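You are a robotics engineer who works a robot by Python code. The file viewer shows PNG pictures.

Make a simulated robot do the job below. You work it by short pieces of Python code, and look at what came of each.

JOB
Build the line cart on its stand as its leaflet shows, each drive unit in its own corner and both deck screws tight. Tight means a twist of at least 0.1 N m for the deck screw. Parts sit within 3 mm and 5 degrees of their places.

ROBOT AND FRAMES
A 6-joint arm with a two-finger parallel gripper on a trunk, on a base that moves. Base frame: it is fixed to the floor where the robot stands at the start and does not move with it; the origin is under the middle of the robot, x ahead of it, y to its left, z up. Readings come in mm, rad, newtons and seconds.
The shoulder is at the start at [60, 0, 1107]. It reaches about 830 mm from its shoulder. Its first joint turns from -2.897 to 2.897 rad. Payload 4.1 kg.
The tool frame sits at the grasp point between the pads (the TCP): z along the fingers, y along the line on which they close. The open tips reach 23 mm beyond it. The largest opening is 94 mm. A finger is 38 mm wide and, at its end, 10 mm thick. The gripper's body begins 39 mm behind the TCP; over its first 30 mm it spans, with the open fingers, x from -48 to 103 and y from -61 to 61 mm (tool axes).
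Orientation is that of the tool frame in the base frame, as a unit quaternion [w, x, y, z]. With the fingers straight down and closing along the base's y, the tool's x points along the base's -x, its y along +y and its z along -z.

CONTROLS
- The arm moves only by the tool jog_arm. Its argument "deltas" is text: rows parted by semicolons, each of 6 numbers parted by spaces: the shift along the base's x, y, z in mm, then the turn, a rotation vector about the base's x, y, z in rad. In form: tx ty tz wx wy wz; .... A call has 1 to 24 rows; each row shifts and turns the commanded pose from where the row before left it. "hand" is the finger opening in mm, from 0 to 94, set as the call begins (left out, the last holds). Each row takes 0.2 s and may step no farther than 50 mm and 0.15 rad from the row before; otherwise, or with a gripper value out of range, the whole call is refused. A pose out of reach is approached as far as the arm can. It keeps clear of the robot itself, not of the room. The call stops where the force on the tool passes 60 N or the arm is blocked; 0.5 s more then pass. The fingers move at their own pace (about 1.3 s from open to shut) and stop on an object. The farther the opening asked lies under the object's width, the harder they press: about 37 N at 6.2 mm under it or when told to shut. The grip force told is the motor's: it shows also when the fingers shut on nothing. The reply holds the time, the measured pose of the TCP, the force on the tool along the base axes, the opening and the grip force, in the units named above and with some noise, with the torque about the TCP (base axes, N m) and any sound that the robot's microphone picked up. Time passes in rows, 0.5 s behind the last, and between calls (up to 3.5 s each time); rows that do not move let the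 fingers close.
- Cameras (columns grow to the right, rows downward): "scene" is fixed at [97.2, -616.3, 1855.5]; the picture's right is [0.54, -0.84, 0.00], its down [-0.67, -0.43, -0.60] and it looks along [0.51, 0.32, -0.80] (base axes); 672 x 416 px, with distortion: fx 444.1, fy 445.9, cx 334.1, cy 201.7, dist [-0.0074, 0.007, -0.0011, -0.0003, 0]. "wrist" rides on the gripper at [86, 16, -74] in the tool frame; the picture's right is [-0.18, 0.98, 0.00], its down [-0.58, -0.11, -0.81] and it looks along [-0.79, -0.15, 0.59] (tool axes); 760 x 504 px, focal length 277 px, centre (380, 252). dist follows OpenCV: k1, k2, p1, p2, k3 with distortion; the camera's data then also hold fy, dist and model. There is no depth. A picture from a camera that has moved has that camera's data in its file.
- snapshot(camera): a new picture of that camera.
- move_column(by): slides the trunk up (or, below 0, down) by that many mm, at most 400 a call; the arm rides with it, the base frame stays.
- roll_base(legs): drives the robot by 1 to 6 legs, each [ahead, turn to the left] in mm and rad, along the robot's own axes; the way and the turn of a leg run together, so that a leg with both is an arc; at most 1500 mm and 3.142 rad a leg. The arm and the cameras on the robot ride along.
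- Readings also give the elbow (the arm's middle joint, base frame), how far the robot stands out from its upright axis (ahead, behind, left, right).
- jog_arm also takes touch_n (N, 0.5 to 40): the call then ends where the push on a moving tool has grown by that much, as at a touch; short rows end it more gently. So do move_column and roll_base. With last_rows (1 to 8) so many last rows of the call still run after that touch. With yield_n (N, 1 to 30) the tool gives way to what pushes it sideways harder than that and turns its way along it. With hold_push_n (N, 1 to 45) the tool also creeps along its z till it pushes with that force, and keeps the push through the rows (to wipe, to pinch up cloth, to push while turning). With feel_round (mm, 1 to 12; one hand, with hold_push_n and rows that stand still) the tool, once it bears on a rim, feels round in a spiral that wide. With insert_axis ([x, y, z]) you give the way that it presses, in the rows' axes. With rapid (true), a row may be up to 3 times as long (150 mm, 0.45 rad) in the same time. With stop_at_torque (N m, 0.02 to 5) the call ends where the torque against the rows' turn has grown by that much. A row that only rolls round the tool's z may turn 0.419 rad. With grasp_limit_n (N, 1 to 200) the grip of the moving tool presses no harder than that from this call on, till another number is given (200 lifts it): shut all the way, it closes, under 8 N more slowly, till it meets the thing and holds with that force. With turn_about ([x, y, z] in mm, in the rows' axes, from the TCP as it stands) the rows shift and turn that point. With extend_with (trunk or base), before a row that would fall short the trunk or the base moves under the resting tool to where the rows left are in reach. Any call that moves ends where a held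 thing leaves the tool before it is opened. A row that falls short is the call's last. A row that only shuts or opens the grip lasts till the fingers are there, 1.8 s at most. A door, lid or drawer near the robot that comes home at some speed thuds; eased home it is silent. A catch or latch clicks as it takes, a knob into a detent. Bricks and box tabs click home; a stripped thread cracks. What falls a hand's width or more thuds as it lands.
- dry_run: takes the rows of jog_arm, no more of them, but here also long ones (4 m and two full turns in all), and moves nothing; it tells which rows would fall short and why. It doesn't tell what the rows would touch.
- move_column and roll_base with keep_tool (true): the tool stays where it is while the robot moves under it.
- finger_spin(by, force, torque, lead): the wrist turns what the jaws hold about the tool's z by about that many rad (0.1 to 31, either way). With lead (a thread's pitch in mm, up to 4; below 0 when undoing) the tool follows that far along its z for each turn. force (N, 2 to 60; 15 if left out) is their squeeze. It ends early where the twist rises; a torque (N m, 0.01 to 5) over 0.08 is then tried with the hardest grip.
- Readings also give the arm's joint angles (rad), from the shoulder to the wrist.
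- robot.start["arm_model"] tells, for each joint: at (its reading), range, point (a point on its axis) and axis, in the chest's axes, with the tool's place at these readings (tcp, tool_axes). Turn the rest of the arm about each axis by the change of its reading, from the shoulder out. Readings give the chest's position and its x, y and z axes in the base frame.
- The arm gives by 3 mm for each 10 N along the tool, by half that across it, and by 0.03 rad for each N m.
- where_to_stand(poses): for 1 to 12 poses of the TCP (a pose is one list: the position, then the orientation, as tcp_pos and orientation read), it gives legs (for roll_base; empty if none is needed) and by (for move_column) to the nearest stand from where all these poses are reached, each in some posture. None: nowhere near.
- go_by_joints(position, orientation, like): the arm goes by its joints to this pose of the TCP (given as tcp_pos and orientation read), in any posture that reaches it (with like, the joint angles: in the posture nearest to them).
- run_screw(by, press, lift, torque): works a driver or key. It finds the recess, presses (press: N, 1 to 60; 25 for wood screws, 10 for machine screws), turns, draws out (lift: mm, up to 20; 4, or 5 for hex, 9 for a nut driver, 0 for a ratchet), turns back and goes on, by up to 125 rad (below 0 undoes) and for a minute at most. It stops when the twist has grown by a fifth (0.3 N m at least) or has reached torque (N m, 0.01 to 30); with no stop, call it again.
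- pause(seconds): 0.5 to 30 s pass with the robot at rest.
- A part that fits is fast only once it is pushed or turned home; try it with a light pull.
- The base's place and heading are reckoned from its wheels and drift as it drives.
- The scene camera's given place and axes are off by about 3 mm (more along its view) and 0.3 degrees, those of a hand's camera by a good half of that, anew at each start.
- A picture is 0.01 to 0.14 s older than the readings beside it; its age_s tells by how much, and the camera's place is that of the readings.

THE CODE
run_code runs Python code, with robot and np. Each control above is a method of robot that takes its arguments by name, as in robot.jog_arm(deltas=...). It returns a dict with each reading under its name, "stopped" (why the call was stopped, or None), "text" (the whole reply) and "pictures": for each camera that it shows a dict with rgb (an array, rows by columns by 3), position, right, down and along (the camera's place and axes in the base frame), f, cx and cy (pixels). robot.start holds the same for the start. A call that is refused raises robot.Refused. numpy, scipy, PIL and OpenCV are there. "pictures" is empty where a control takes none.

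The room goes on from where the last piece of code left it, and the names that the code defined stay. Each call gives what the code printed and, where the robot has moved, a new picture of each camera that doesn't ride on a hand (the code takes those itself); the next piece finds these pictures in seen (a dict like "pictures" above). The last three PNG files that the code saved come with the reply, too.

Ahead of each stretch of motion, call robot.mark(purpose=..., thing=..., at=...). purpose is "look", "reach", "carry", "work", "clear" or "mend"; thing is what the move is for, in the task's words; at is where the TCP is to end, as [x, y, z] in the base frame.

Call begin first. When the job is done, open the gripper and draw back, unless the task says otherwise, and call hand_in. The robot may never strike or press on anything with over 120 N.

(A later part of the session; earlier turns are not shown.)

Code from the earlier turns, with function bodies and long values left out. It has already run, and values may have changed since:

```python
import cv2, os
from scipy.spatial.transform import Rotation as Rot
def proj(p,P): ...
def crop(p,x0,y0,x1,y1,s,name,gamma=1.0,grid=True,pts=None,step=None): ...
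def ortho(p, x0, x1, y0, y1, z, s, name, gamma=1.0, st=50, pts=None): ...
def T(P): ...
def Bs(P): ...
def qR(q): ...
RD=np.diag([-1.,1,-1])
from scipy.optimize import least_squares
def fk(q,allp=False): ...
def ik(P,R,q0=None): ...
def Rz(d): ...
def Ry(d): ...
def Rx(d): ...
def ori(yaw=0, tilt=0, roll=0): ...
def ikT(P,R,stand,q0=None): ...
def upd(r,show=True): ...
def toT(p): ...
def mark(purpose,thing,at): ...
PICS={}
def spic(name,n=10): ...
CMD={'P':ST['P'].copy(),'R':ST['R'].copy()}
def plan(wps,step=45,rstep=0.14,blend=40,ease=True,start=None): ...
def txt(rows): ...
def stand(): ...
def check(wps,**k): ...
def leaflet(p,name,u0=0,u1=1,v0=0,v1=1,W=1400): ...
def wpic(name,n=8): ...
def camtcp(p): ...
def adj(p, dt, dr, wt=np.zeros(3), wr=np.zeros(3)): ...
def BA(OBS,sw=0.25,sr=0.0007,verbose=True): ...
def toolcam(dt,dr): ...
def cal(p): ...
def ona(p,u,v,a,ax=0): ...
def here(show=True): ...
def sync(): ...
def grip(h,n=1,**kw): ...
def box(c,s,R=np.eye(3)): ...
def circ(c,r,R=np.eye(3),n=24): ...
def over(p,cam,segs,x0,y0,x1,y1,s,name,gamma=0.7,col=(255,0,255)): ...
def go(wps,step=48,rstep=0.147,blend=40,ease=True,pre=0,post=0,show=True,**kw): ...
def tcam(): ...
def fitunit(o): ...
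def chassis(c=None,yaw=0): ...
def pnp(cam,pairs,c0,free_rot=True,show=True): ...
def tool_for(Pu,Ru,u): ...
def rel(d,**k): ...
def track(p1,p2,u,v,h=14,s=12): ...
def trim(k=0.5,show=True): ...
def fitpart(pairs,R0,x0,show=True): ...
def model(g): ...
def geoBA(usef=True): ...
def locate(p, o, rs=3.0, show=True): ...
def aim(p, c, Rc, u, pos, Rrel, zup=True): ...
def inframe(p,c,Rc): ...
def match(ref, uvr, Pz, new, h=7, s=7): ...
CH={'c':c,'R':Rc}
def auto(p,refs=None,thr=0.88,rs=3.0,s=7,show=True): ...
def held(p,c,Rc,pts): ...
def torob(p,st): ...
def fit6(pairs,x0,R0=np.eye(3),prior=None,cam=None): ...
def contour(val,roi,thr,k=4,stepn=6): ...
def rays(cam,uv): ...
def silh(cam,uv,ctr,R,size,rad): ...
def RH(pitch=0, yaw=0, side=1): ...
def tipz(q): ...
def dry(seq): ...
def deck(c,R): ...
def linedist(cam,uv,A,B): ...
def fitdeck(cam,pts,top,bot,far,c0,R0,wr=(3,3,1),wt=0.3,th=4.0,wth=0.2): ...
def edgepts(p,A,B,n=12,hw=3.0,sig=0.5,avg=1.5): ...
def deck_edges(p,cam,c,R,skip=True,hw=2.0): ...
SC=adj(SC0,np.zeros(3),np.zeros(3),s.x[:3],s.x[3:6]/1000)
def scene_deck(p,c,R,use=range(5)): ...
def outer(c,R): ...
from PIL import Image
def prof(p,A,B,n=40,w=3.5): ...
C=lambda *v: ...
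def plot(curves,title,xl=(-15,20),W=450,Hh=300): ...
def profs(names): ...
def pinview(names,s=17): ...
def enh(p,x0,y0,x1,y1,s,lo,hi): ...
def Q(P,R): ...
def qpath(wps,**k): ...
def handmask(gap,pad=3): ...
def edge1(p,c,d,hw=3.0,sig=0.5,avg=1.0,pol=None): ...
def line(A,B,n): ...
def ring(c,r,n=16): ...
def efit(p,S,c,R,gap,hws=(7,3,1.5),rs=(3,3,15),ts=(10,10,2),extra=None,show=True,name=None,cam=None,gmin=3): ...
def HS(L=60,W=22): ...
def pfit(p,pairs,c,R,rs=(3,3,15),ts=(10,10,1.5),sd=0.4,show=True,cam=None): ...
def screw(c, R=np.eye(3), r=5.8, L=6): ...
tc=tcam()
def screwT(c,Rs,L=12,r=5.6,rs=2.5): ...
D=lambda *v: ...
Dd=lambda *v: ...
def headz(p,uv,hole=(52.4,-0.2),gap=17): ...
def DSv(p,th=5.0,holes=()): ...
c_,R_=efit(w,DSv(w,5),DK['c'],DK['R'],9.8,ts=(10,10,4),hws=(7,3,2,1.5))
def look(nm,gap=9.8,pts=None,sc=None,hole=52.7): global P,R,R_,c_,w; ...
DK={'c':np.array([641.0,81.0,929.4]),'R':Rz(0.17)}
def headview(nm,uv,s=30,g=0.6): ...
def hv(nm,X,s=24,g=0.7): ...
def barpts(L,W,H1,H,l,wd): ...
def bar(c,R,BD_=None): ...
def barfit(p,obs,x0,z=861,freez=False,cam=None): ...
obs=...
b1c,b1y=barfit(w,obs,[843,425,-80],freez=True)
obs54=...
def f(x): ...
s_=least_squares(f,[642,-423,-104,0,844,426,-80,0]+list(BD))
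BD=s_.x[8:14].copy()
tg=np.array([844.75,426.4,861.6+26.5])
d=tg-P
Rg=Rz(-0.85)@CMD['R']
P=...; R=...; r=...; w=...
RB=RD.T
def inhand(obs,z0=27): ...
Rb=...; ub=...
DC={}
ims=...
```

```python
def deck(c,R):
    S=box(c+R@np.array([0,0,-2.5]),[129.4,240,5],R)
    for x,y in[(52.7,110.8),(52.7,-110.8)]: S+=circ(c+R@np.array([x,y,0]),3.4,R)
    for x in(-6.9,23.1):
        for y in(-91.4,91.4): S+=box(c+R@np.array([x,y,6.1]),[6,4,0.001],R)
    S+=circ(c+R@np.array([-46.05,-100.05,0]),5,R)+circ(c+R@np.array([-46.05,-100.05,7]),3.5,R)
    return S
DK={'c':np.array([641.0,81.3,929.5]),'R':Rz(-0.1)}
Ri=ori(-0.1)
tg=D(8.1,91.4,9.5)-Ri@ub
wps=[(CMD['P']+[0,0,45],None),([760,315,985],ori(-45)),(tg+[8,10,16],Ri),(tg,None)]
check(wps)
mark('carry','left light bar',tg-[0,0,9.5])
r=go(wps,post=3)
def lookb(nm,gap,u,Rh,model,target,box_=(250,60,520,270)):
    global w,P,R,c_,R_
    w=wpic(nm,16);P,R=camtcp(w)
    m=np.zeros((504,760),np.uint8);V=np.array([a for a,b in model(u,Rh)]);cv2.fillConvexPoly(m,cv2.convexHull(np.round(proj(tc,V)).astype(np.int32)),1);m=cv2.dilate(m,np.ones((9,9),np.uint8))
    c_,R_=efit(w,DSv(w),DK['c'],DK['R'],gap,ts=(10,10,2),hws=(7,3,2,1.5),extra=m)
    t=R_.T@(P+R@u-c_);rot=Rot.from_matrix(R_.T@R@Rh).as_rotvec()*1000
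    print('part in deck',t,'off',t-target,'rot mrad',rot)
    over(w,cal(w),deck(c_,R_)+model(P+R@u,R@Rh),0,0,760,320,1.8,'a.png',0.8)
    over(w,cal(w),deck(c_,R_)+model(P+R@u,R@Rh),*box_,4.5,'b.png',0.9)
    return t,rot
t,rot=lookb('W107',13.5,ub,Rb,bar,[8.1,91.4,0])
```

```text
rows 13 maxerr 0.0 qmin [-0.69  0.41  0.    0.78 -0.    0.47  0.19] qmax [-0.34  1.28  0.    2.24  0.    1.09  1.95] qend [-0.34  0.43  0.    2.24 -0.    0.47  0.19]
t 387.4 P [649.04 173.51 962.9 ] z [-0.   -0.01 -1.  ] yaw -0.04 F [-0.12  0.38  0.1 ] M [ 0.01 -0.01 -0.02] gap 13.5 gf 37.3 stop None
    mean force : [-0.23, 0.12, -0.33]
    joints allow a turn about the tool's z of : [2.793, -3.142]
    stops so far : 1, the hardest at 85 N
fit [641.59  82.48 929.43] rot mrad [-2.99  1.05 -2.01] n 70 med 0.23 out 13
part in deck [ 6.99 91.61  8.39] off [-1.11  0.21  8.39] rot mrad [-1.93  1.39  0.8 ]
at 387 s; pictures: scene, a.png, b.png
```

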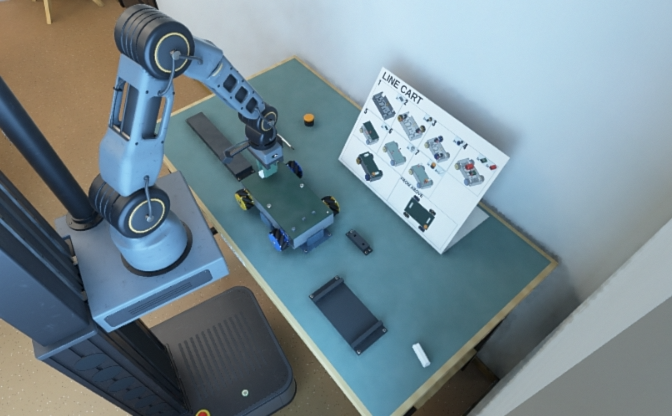

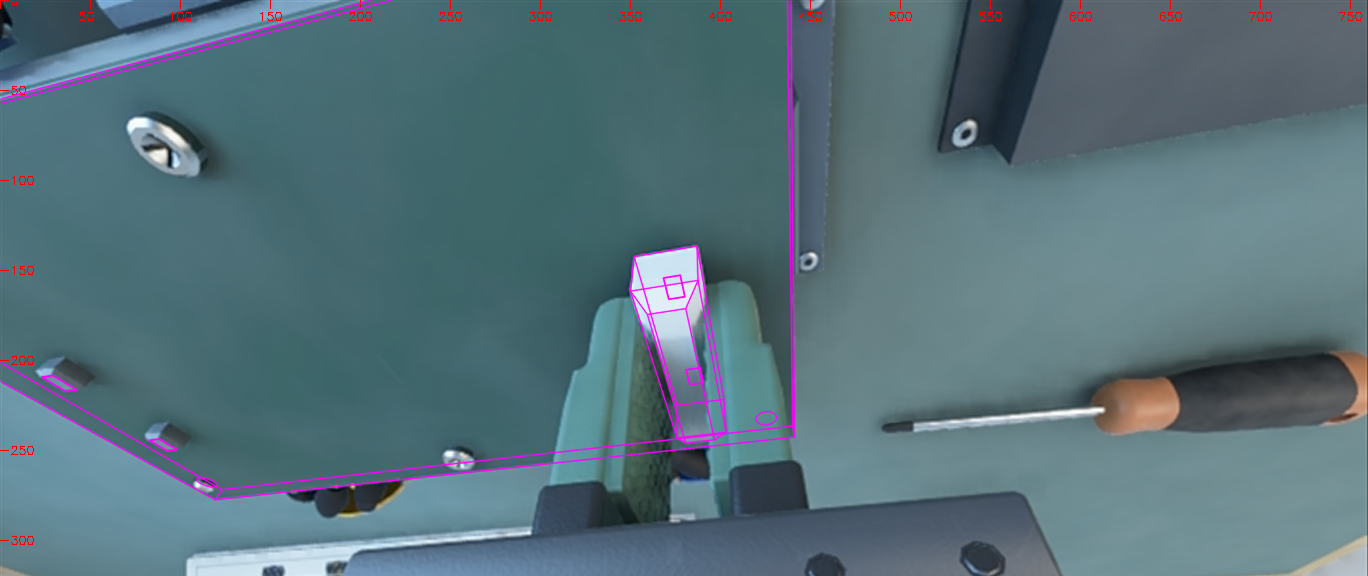

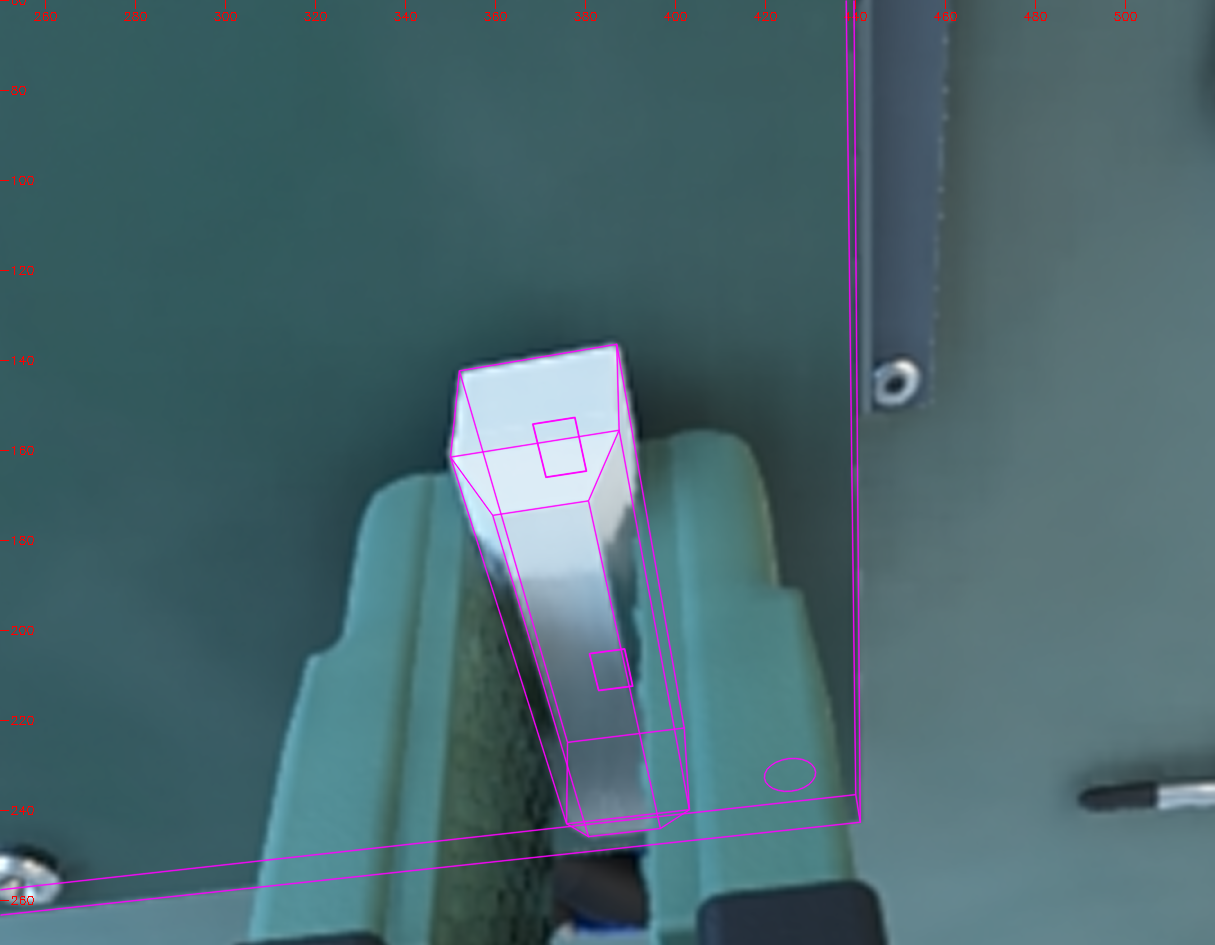

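```python
P0=CMD['P'].copy()
mark('carry','left light bar',P0+[1,-0.2,-8.4])
r=go([(P0+[0.95,-0.2,-0.9],None),(P0+[0.95,-0.2,-9.4],None)],step=1.6,blend=0,ease=False,touch_n=6,post=2)
print(r['text'].split('chest axes')[1])
t,rot=lookb('W108',13.5,ub,Rb,bar,[8.1,91.4,0])
```

```text
t 388.8 P [649.8  173.76 963.2 ] z [-0. -0. -1.] yaw -0.04 F [-1.8   0.04  0.2 ] M [0.01 0.   0.  ] gap 13.5 gf 37.1 stop stopped in row 4: the force on the tool changed by as much as was asked; the commanded pose now lies on the row's line, as far along as the tool got
    joints allow a turn about the tool's z of : [2.793, -3.142]
    stops so far : 1, the hardest at 85 N
    stopped in row 4 : the force on the tool changed by as much as was asked; the commanded pose now lies on the row's line, as far along as the tool got
: [[0.8896, -0.4568, 0.0], [0.4568, 0.8896, -0.0001], [0.0, 0.0001, 1.0]]
stops so far: 1, the hardest at 85 N
stopped in row 4: the force on the tool changed by as much as was asked; the commanded pose now lies on the row's line, as far along as the tool got
fit [641.91  81.66 929.64] rot mrad [-1.49  0.37 -2.86] n 67 med 0.16 out 10
part in deck [ 8.45 91.59  7.42] off [0.35 0.19 7.42] rot mrad [-1.35  0.83 -0.55]
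at 389 s; pictures: scene, a.png, b.png
```

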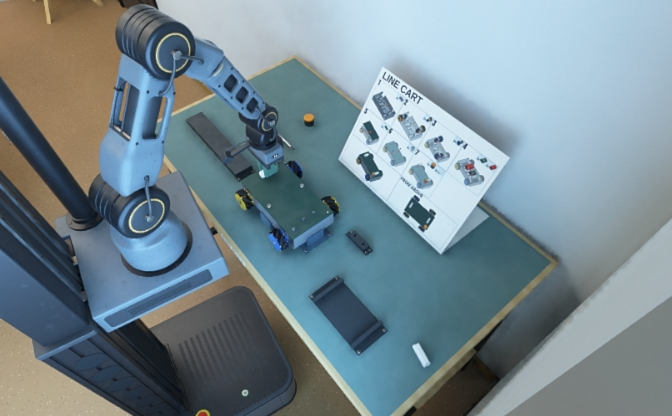

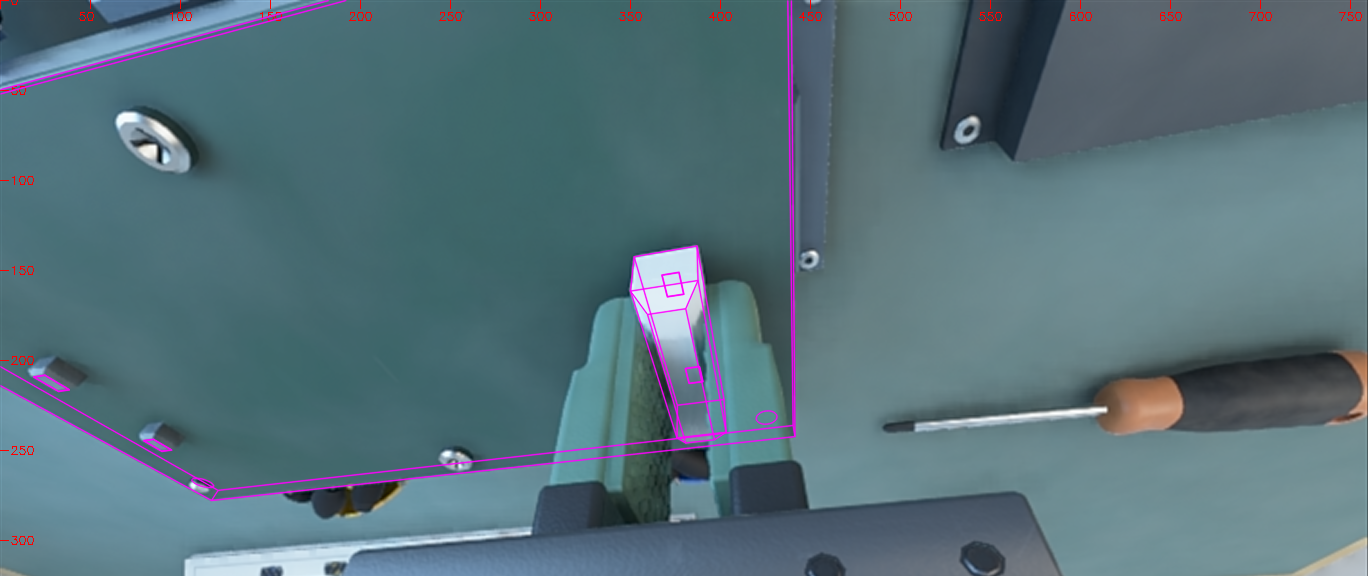

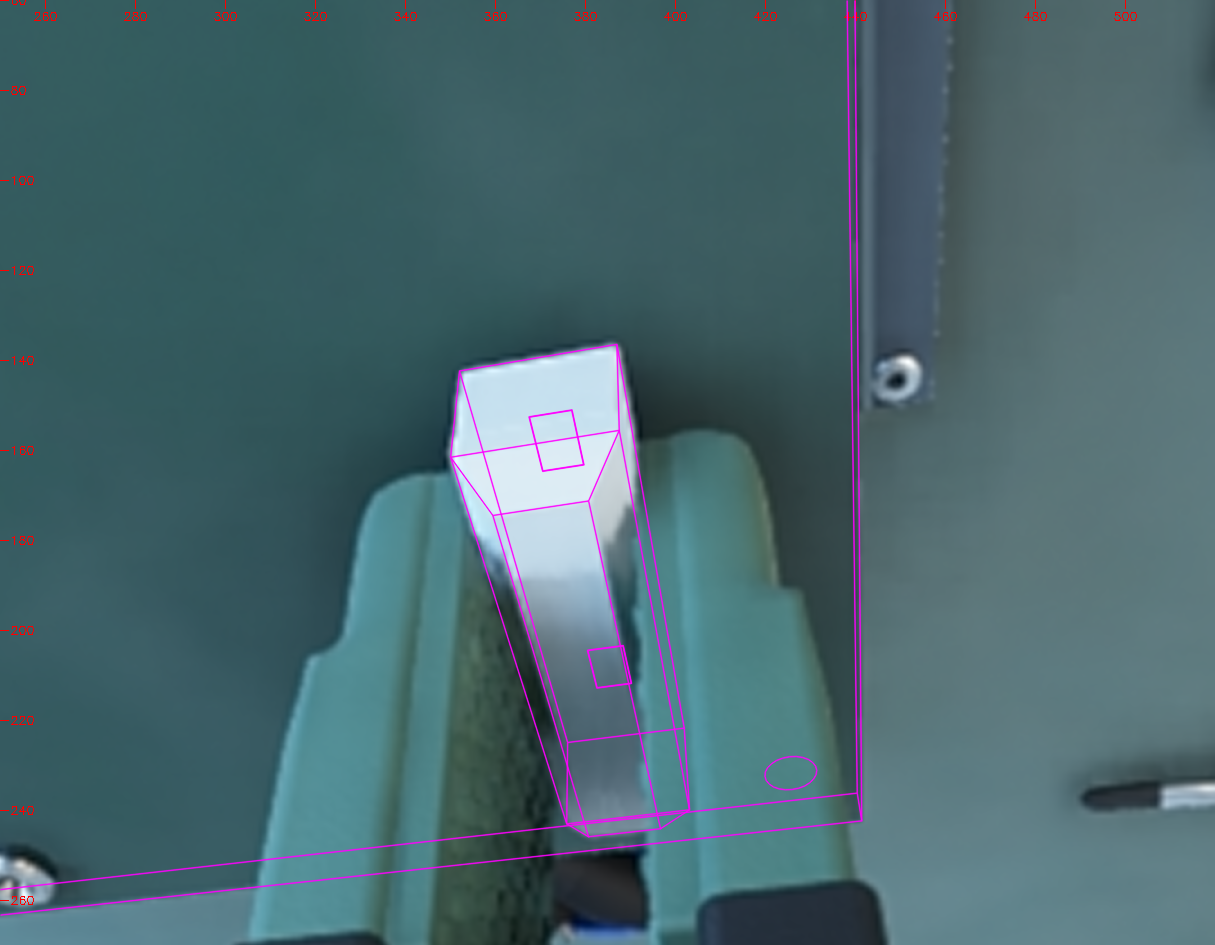

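```python
mark('work','left light bar',CMD['P']+[0,0,-7])
r=upd(robot.jog_arm(deltas=txt([np.zeros(6)]*3),hold_push_n=20,feel_round=2))
print(r['text'].split('chest axes')[1]);sync()
t,rot=lookb('W109',13.5,ub,Rb,bar,[8.1,91.4,0])
```

```text
t 392.7 P [647.87 173.87 956.2 ] z [-0. -0. -1.] yaw -0.15 F [-2.6  -1.06  1.6 ] M [ 0.06 -0.01 -0.08] gap 13.5 gf 36.7 stop stopped in row 3: it sank and bears again, or is held from two sides; the commanded pose is now the measured one
    mean force : [-0.01, -0.01, 8.53]
    joints allow a turn about the tool's z of : [2.793, -3.142]
    the tool went since the first touch : [-1.4, 0.1, -5.7]
    heard : snap
    stops so far : 1, the hardest at 85 N
    stopped in row 3 : it sank and bears again, or is held from two sides; the commanded pose is now the measured one
: [[0.8896, -0.4567, 0.0004], [0.4567, 0.8896, 0.0], [-0.0004, 0.0001, 1.0]]
heard: snap
stops so far: 1, the hardest at 85 N
stopped in row 3: it sank and bears again, or is held from two sides; the commanded pose is now the measured one
fit [640.94  82.82 928.98] rot mrad [-0.54  0.62 -3.62] n 71 med 0.16 out 1
part in deck [ 6.55 91.13  1.18] off [-1.55 -0.27  1.18] rot mrad [-2.03  0.67 -1.01]
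at 393 s; pictures: scene, a.png, b.png
```

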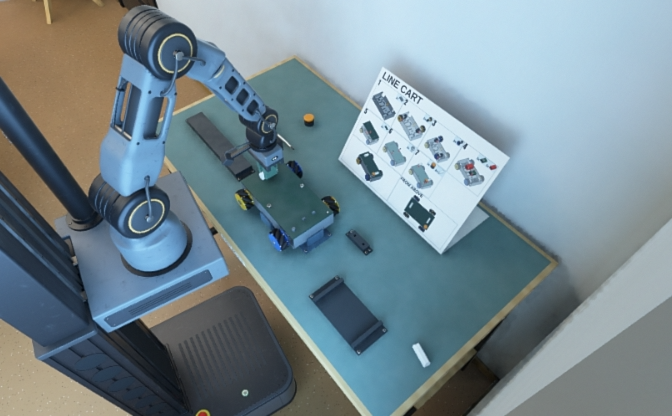

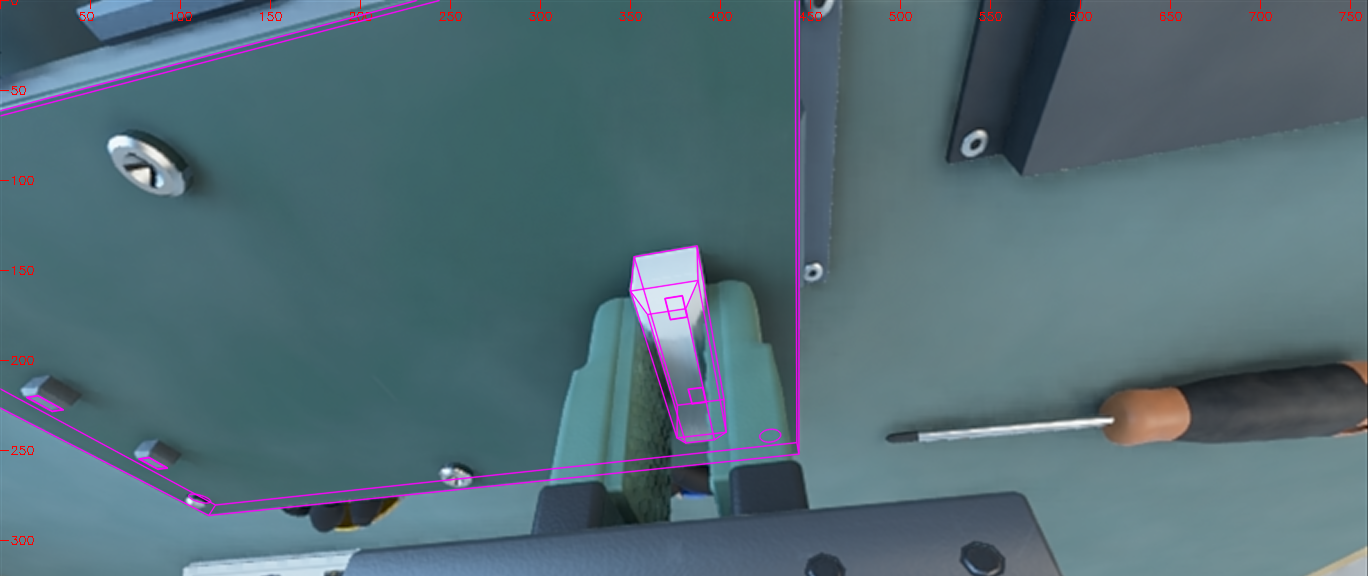

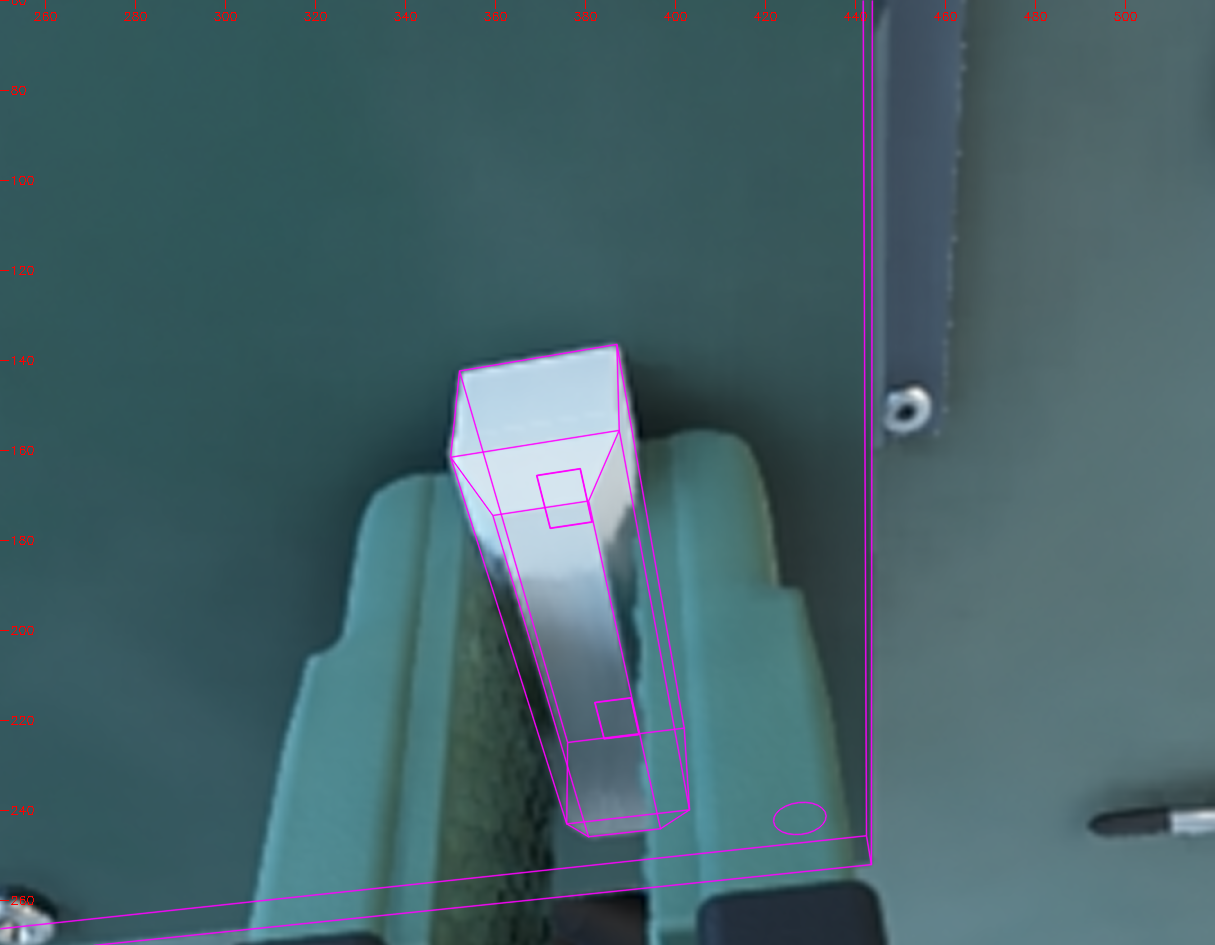

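```python
mark('work','left light bar',CMD['P']+[0,0,1.7])
r=go([(CMD['P']+[-0.3,0,1.7],None)],step=1.0,ease=False,post=3)
t,rot=lookb('W110',13.5,ub,Rb,bar,[8.1,91.4,0])
# beacon from the pictures so far
ims=[]
for nm in('W84','W82'):
    p=PICS[nm];q=proj(cal(p),np.array([895,322,876])).round();ims.append(crop(p,q[0]-35,q[1]-28,q[0]+35,q[1]+28,9,'c.png',0.6))
Image.fromarray(np.hstack(ims)).save('c.png')
```

```text
t 393.8 P [647.87 173.87 956.2 ] z [-0. -0. -1.] yaw -0.15 F [-1.31 -1.8  -2.2 ] M [ 0.01 -0.04 -0.01] gap 13.5 gf 36.9 stop None
    mean force : [-2.13, -1.61, -2.48]
    joints allow a turn about the tool's z of : [2.793, -3.142]
    stops so far : 1, the hardest at 85 N
fit [640.96  82.86 929.05] rot mrad [-0.38  0.82 -3.61] n 71 med 0.17 out 1
part in deck [ 6.54 91.14  1.13] off [-1.56 -0.26  1.13] rot mrad [-2.57 -0.   -1.15]
at 394 s; pictures: scene, a.png, b.png, c.png
```

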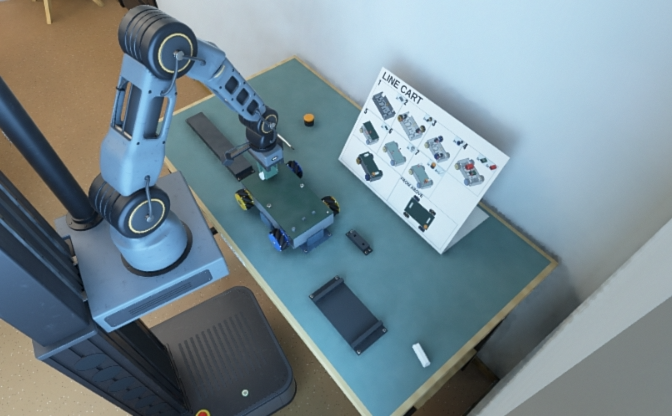

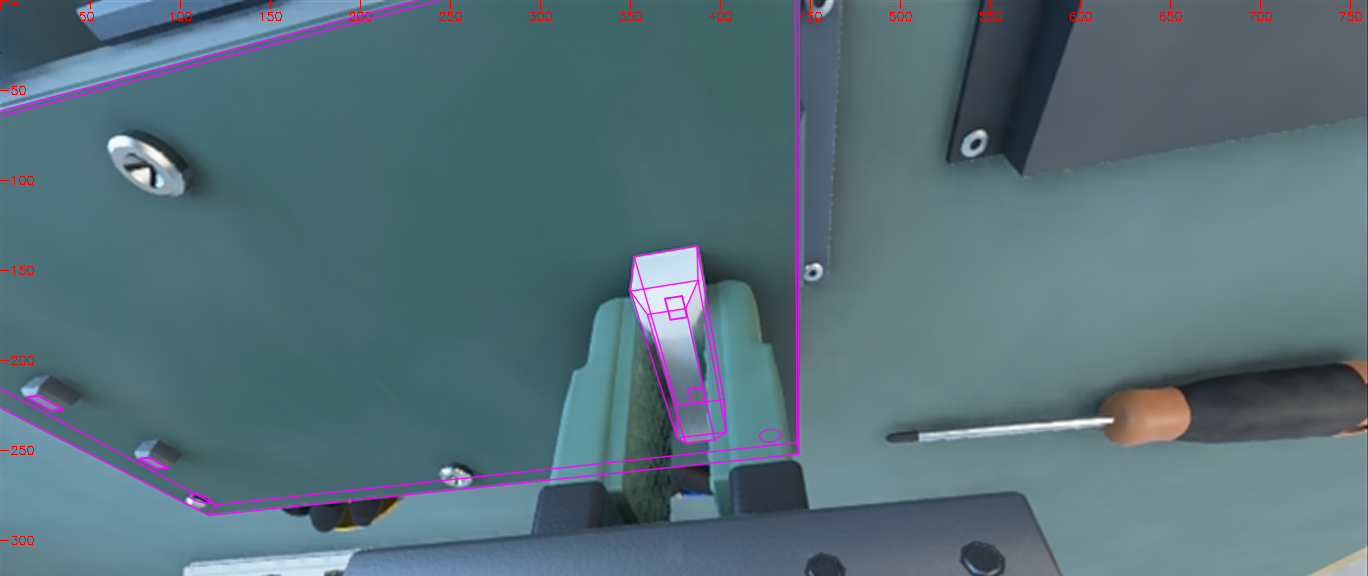

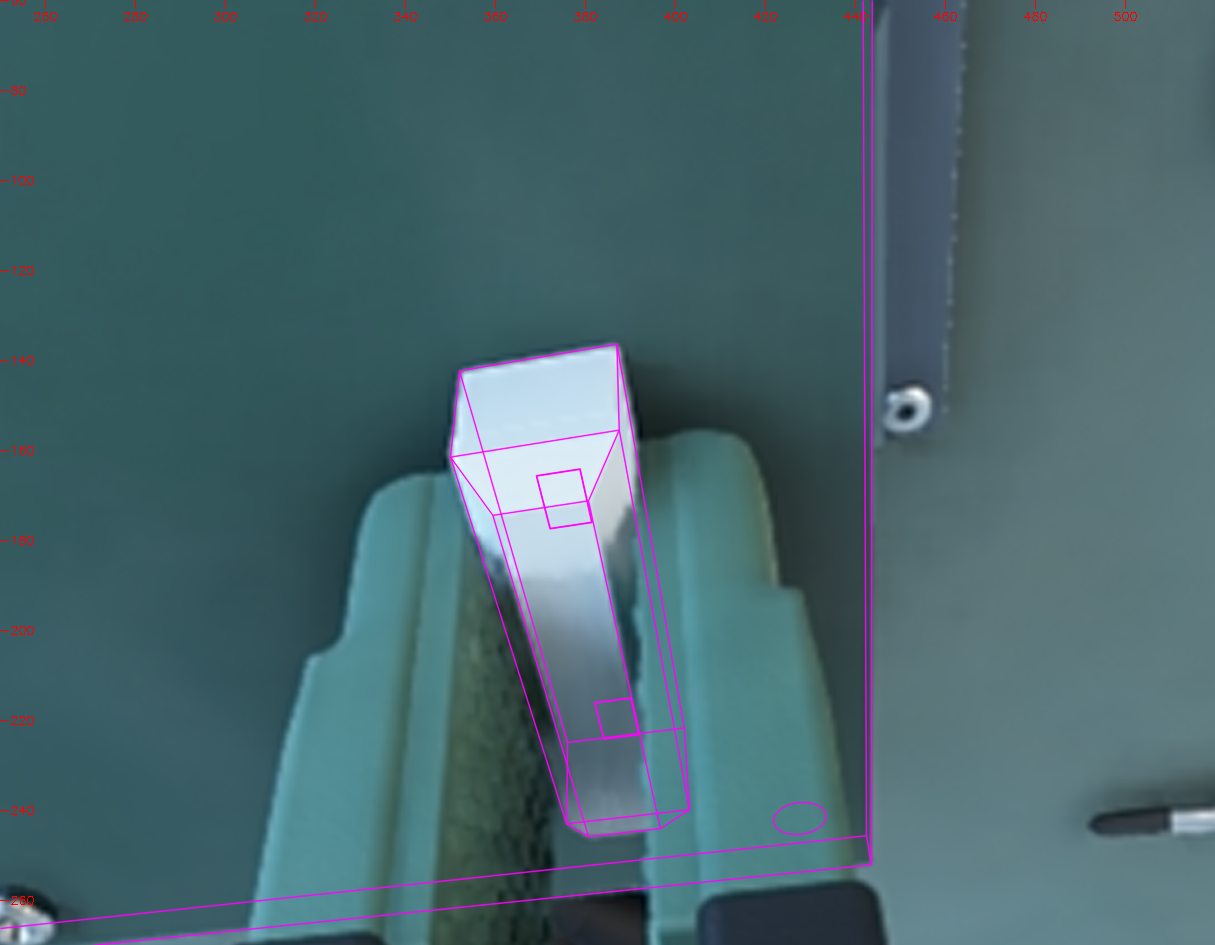

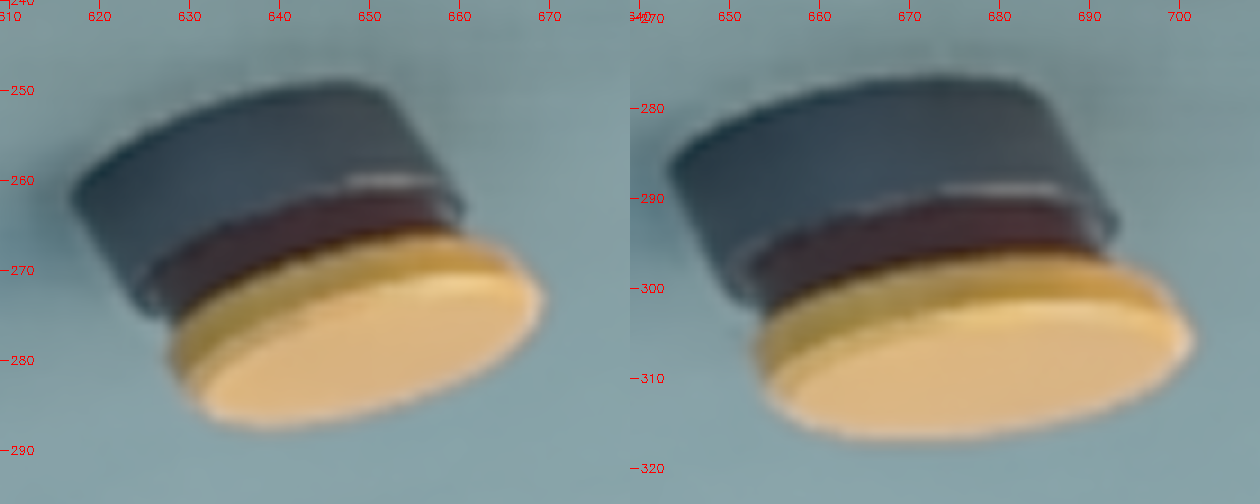

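```python
BD=BD*1.011
tgt=np.array([895.5,321.5,924])
wps=[(CMD['P']+[0,0,30],None),(tgt+[-45,-28,52],ori(0)),(tgt+[0,0,18],None),(tgt,None)]
check(wps)
mark('reach','beacon',[895.5,321.5,889])
r=go(wps,pre=2,post=2,hand=48)
w=wpic('W111',16);P,R=camtcp(w);print(P)
BE=[17,14,22,26.5,28,15.5]
def beacon(c,R):
    r_,h1,h2,h3,h4,rt=BE
    return sum([circ(c+R@np.array([0,0,z]),rr,R,36) for z,rr in((0,r_),(h1,r_),(h2,r_),(h3,r_),(h4,rt))],[])
over(w,cal(w),beacon(np.array([895.5,321.5,861]),np.eye(3)),325,100,440,215,6,'a.png',0.7);i1=np.array(Image.open('a.png'))
i2=crop(w,325,100,440,215,6,'a.png',0.7);Image.fromarray(np.hstack([i1,i2])).save('a.png')
s=spic('S17',20);q=proj(SC,CH['c'])
crop(s,q[0]-70,q[1]-60,q[0]+70,q[1]+50,8,'c.png',0.8)
```

```text
rows 9 maxerr 0.0 qmin [-0.5   0.39  0.    0.78 -0.    0.51  0.2 ] qmax [-0.35  1.26  0.    2.24  0.    1.12  0.35] qend [-0.5   1.26  0.    0.78  0.    1.1   0.35]
t 397.2 P [896.91 320.44 923.7 ] z [-0. -0. -1.] yaw -0.15 F [0.06 0.13 0.5 ] M [ 0.01 -0.02 -0.03] gap 48.2 gf 0.1 stop None
    mean force : [0.79, -0.55, -0.17]
    joints allow a turn about the tool's z of : [2.618, -3.316]
    stops so far : 1, the hardest at 85 N
[898.46 319.49 924.88]
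at 397 s; pictures: scene, a.png, c.png
```

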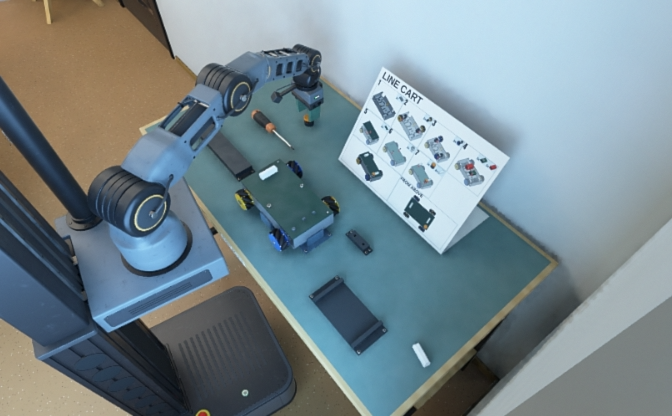

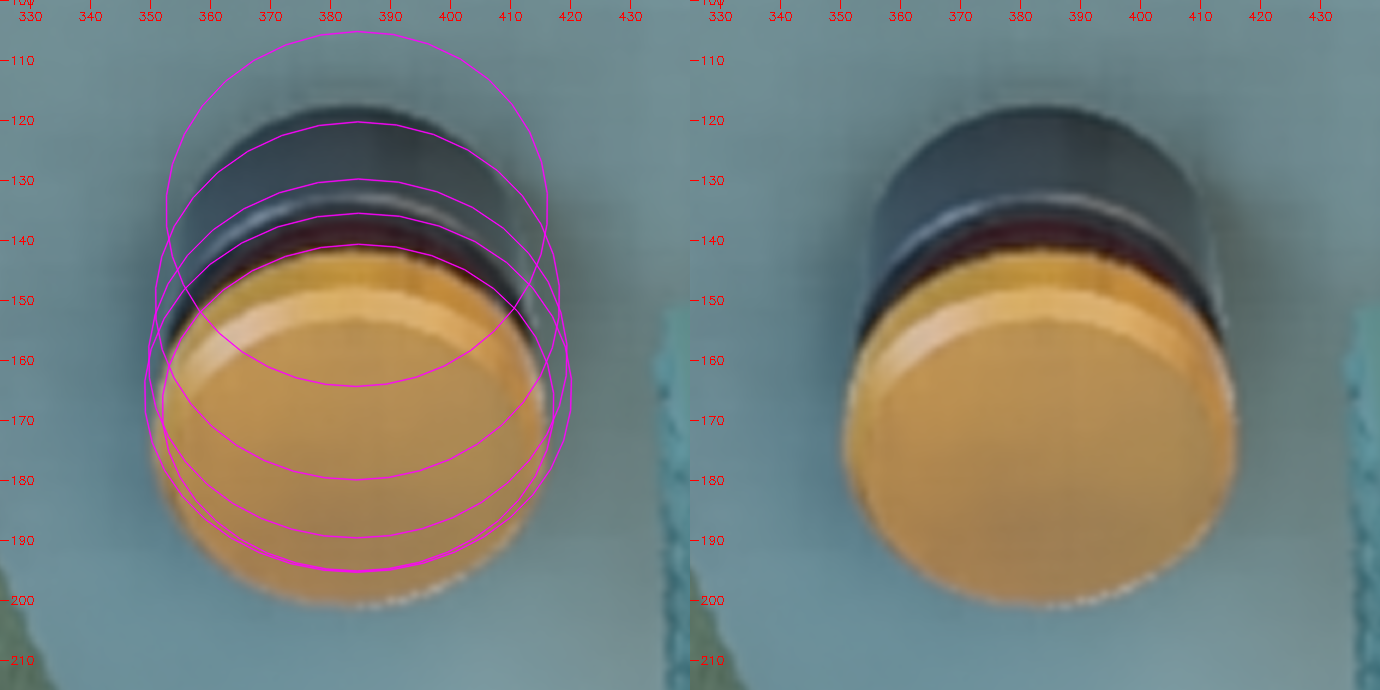

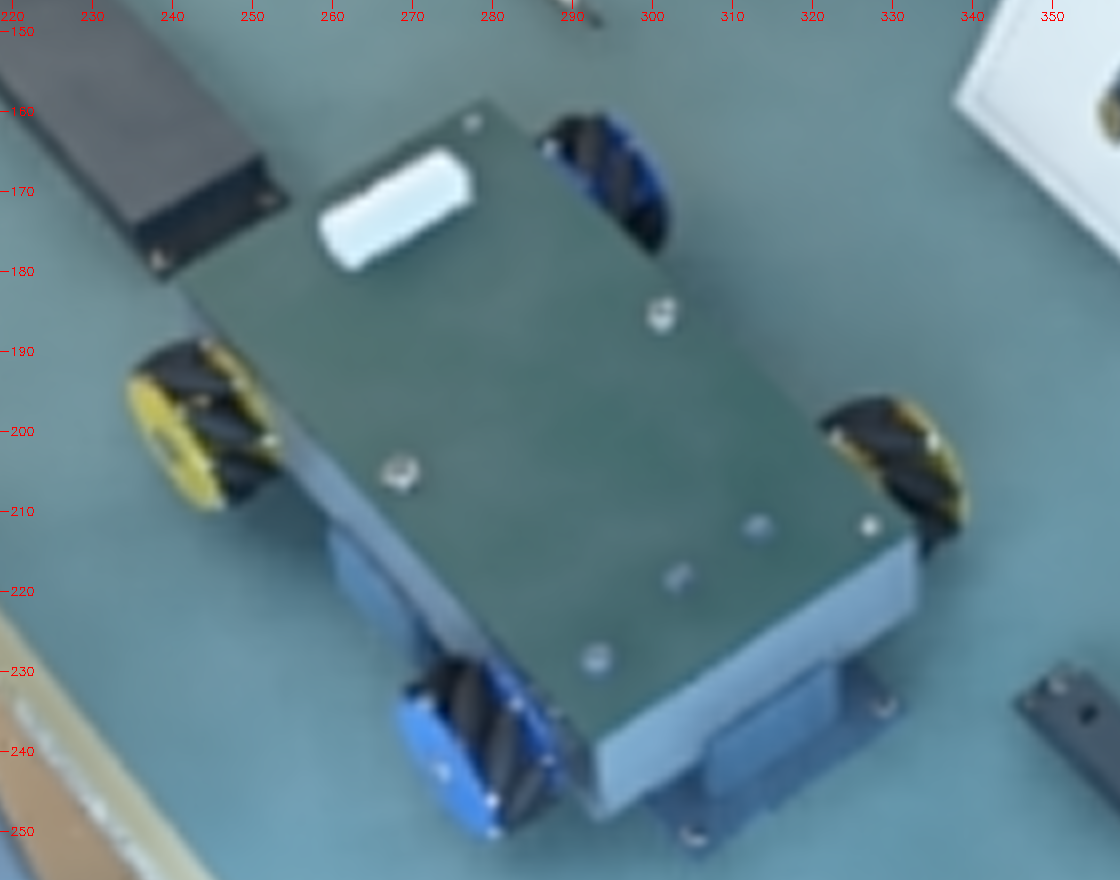

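```python
def cdist(cm,uv,c,r):
    t=np.linspace(0,2*np.pi,721);U=proj(cm,np.c_[r*np.cos(t),r*np.sin(t),0*t]+c);d=np.linalg.norm(U-uv,axis=1);k=np.argmin(d[:-1])
    tt=U[k+1]-U[k-1 if k else -2];tt/=np.linalg.norm(tt);return (np.array(uv)-U[k])@np.array([-tt[1],tt[0]])
o111={0:[(383,117.3),(370,120.3),(397,120.5)],1:[(383,132.7)],2:[(383,141.5)],3:[(383,147.7),(350.6,173),(416.2,173)],4:[(383,153.2),(384,201.2)]}
o84={0:[(634,251.2),(625,255),(645,248.9),(616.8,262)],1:[(640,261.5)],2:[(644,268)],3:[(646,272.3),(669.3,273)],4:[(648,274),(652,285),(640,287.7),(664,279)]}
def rings(B): return [(0,B[0]),(B[1],B[0]),(B[2],B[0]),(B[3],B[0]),(B[4],B[5])]
def f(x):
    rg=rings(x[6:12]);o=[]
    for cm,ob_,c in((cal(PICS['W111']),o111,x[:3]),(cal(PICS['W84']),o84,x[3:6])):
        for k,L_ in ob_.items(): o+=[cdist(cm,uv,c+[0,0,rg[k][0]],rg[k][1])/0.3 for uv in L_]
    return np.r_[o,(x[2]-861)/1,(x[5]-861)/1,(x[:2]-x[3:5])/2,((x[10]-x[9])-(x[6]-x[11]))/0.3]
s_=least_squares(f,[899,321,861,899,321,861,15.5,14,22,26.5,28,14],diff_step=1e-5);print(s_.x,np.round(s_.fun*0.3,1))
BE=list(s_.x[6:12]);bc=s_.x[:3]
over(w,cal(w),beacon(bc,np.eye(3)),325,100,440,215,7,'a.png',0.7)
```

```text
[900.16 320.09 862.   898.42 322.43 860.5   16.18  13.4   20.88  25.78  27.48  14.55] [ 0.4  0.2  0.1 -0.3 -0.1 -0.1 -0.1 -0.1 -0.1 -0.  -0.3 -0.4 -0.  -0.2  0.4  0.2  0.3  0.2  0.4  0.3  0.8 -0.6  0.3 -0.2  0.3 -0.4  0.1]
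at 397 s; pictures: a.png
```

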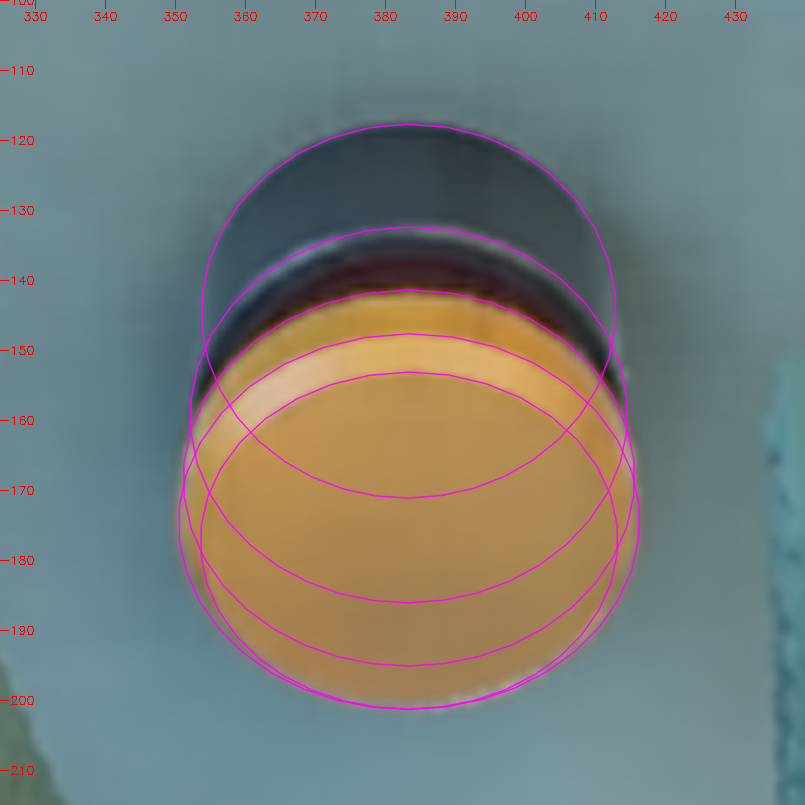

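```python
d=np.array([900.3,320.2,889])-P;print(d)
mark('reach','beacon',CMD['P']+d)
r=go([(CMD['P']+d*[1,1,0.3],None),(CMD['P']+d,None)],step=13,blend=4,ease=False,post=1)
w=wpic('W112',16);P,R=camtcp(w);print(P)
if abs(T(r['contact_force'])[2])<3:
    r=grip(0,1)
    w=wpic('W113',16);P,R=camtcp(w);print(P)
def arc(c,r_,t0,t1,n): return [(np.array(c,float)+r_*np.array([np.cos(t),np.sin(t),0]),np.array([-np.sin(t),np.cos(t),0])) for t in np.radians(np.linspace(t0,t1,n))]
BS=arc([0,0,0],BE[0],115,225,16)+arc([0,0,BE[2]],BE[0],125,215,12)+arc([0,0,BE[4]],BE[5],-45,25,12)+arc([0,0,BE[3]],BE[0],50,95,8)+arc([0,0,BE[3]],BE[0],-115,-70,8)
ims=[]
for nm,g_ in(('W112',48),('W113',32)):
    uc,Rc_=efit(PICS[nm],BS,np.array([0,0,27.]),RB,g_,cam=tc,rs=(2,2,0.01),ts=(10,10,1.0),show=False,hws=(5,2.5,1.2));print(nm,uc,len(efit.last[0]),np.median(np.abs(efit.last[2])))
    over(PICS[nm],tc,beacon(uc,Rc_),325,140,440,265,6,'a.png',0.7);ims.append(np.array(Image.open('a.png')))
Image.fromarray(np.hstack(ims)).save('a.png')
```

```text
[  1.84   0.71 -35.88]
t 398.4 P [898.8  320.11 888.5 ] z [-0. -0. -1.] yaw -0.15 F [-0.5   0.89  0.  ] M [ 0.01 -0.01  0.02] gap 48.2 gf 0.1 stop None
    joints allow a turn about the tool's z of : [2.618, -3.316]
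    stops so far : 1, the hardest at 85 N
[898.22 320.3  888.66]
t 399.6 P [898.42 319.67 888.6 ] z [-0. -0. -1.] yaw -0.15 F [0.42 0.98 0.2 ] M [-0.01  0.02  0.  ] gap 30.8 gf 37.3 stop None
    mean force : [0.3, -0.01, 0.3]
    joints allow a turn about the tool's z of : [2.618, -3.316]
    stops so far : 1, the hardest at 85 N
[897.81 319.98 888.76]
W112 [-0.73  0.81 27.5 ] 52 0.18352105725397994
W113 [-0.34 -0.16 27.34] 42 0.13585310978294418
at 400 s; pictures: scene, a.png
```

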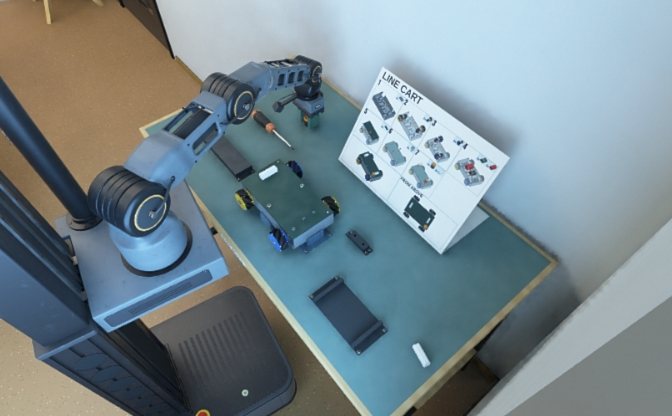

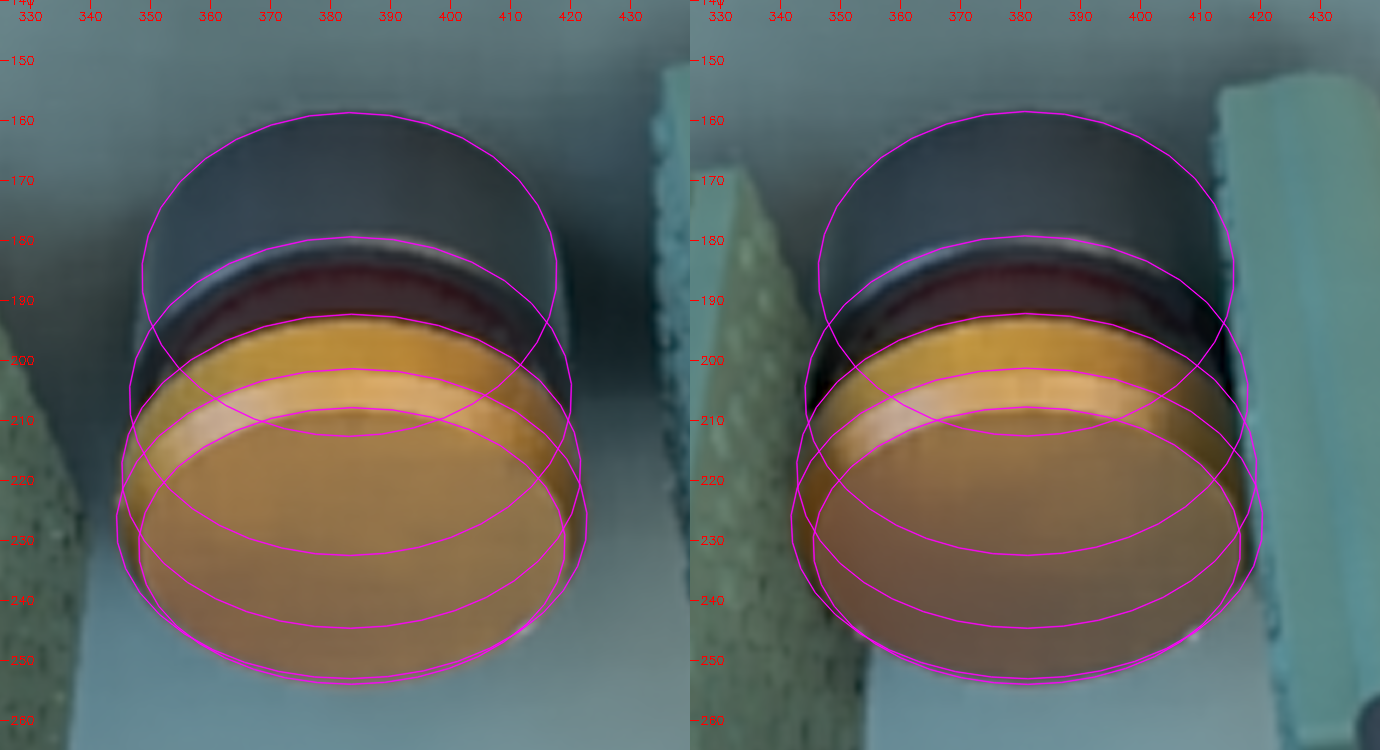

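```python
DK={'c':np.array([641.0,82.0,929.4]),'R':Rz(-0.17)}
tg=D(-46.05,-100.05,11)-ori(0)@uc
wps=[(CMD['P']+[-3,-3,50],None),([770,178,988],None),(tg+[10,11,16],None),(tg,None)]
check(wps)
mark('carry','beacon',tg-[0,0,11])
r=go(wps,post=3)
t,rot=lookb('W114',30.8,uc,RB,beacon,[-46.05,-100.05,0],box_=(260,90,530,290))
```

```text
rows 13 maxerr 0.0 qmin [-0.5   0.32  0.    0.76 -0.    0.42 -0.42] qmax [0.26 1.29 0.   2.36 0.   1.09 0.35] qend [ 0.26  0.36  0.    2.36 -0.    0.42 -0.42]
t 402.7 P [592.21 -18.44 968.  ] z [-0. -0. -1.] yaw -0.15 F [-0.67 -0.22 -0.2 ] M [-0.01 -0.    0.04] gap 30.8 gf 37.3 stop None
    mean force : [-0.14, -0.44, -0.4]
    joints allow a turn about the tool's z of : [3.316, -2.618]
    stops so far : 1, the hardest at 85 N
fit [640.7   81.25 929.36] rot mrad [-0.89 -3.12 -2.11] n 57 med 0.15 out 1
part in deck [ -47.32 -100.8    11.35] off [-1.27 -0.75 11.35] rot mrad [-2.71  6.21  1.57]
at 403 s; pictures: scene, a.png, b.png
```

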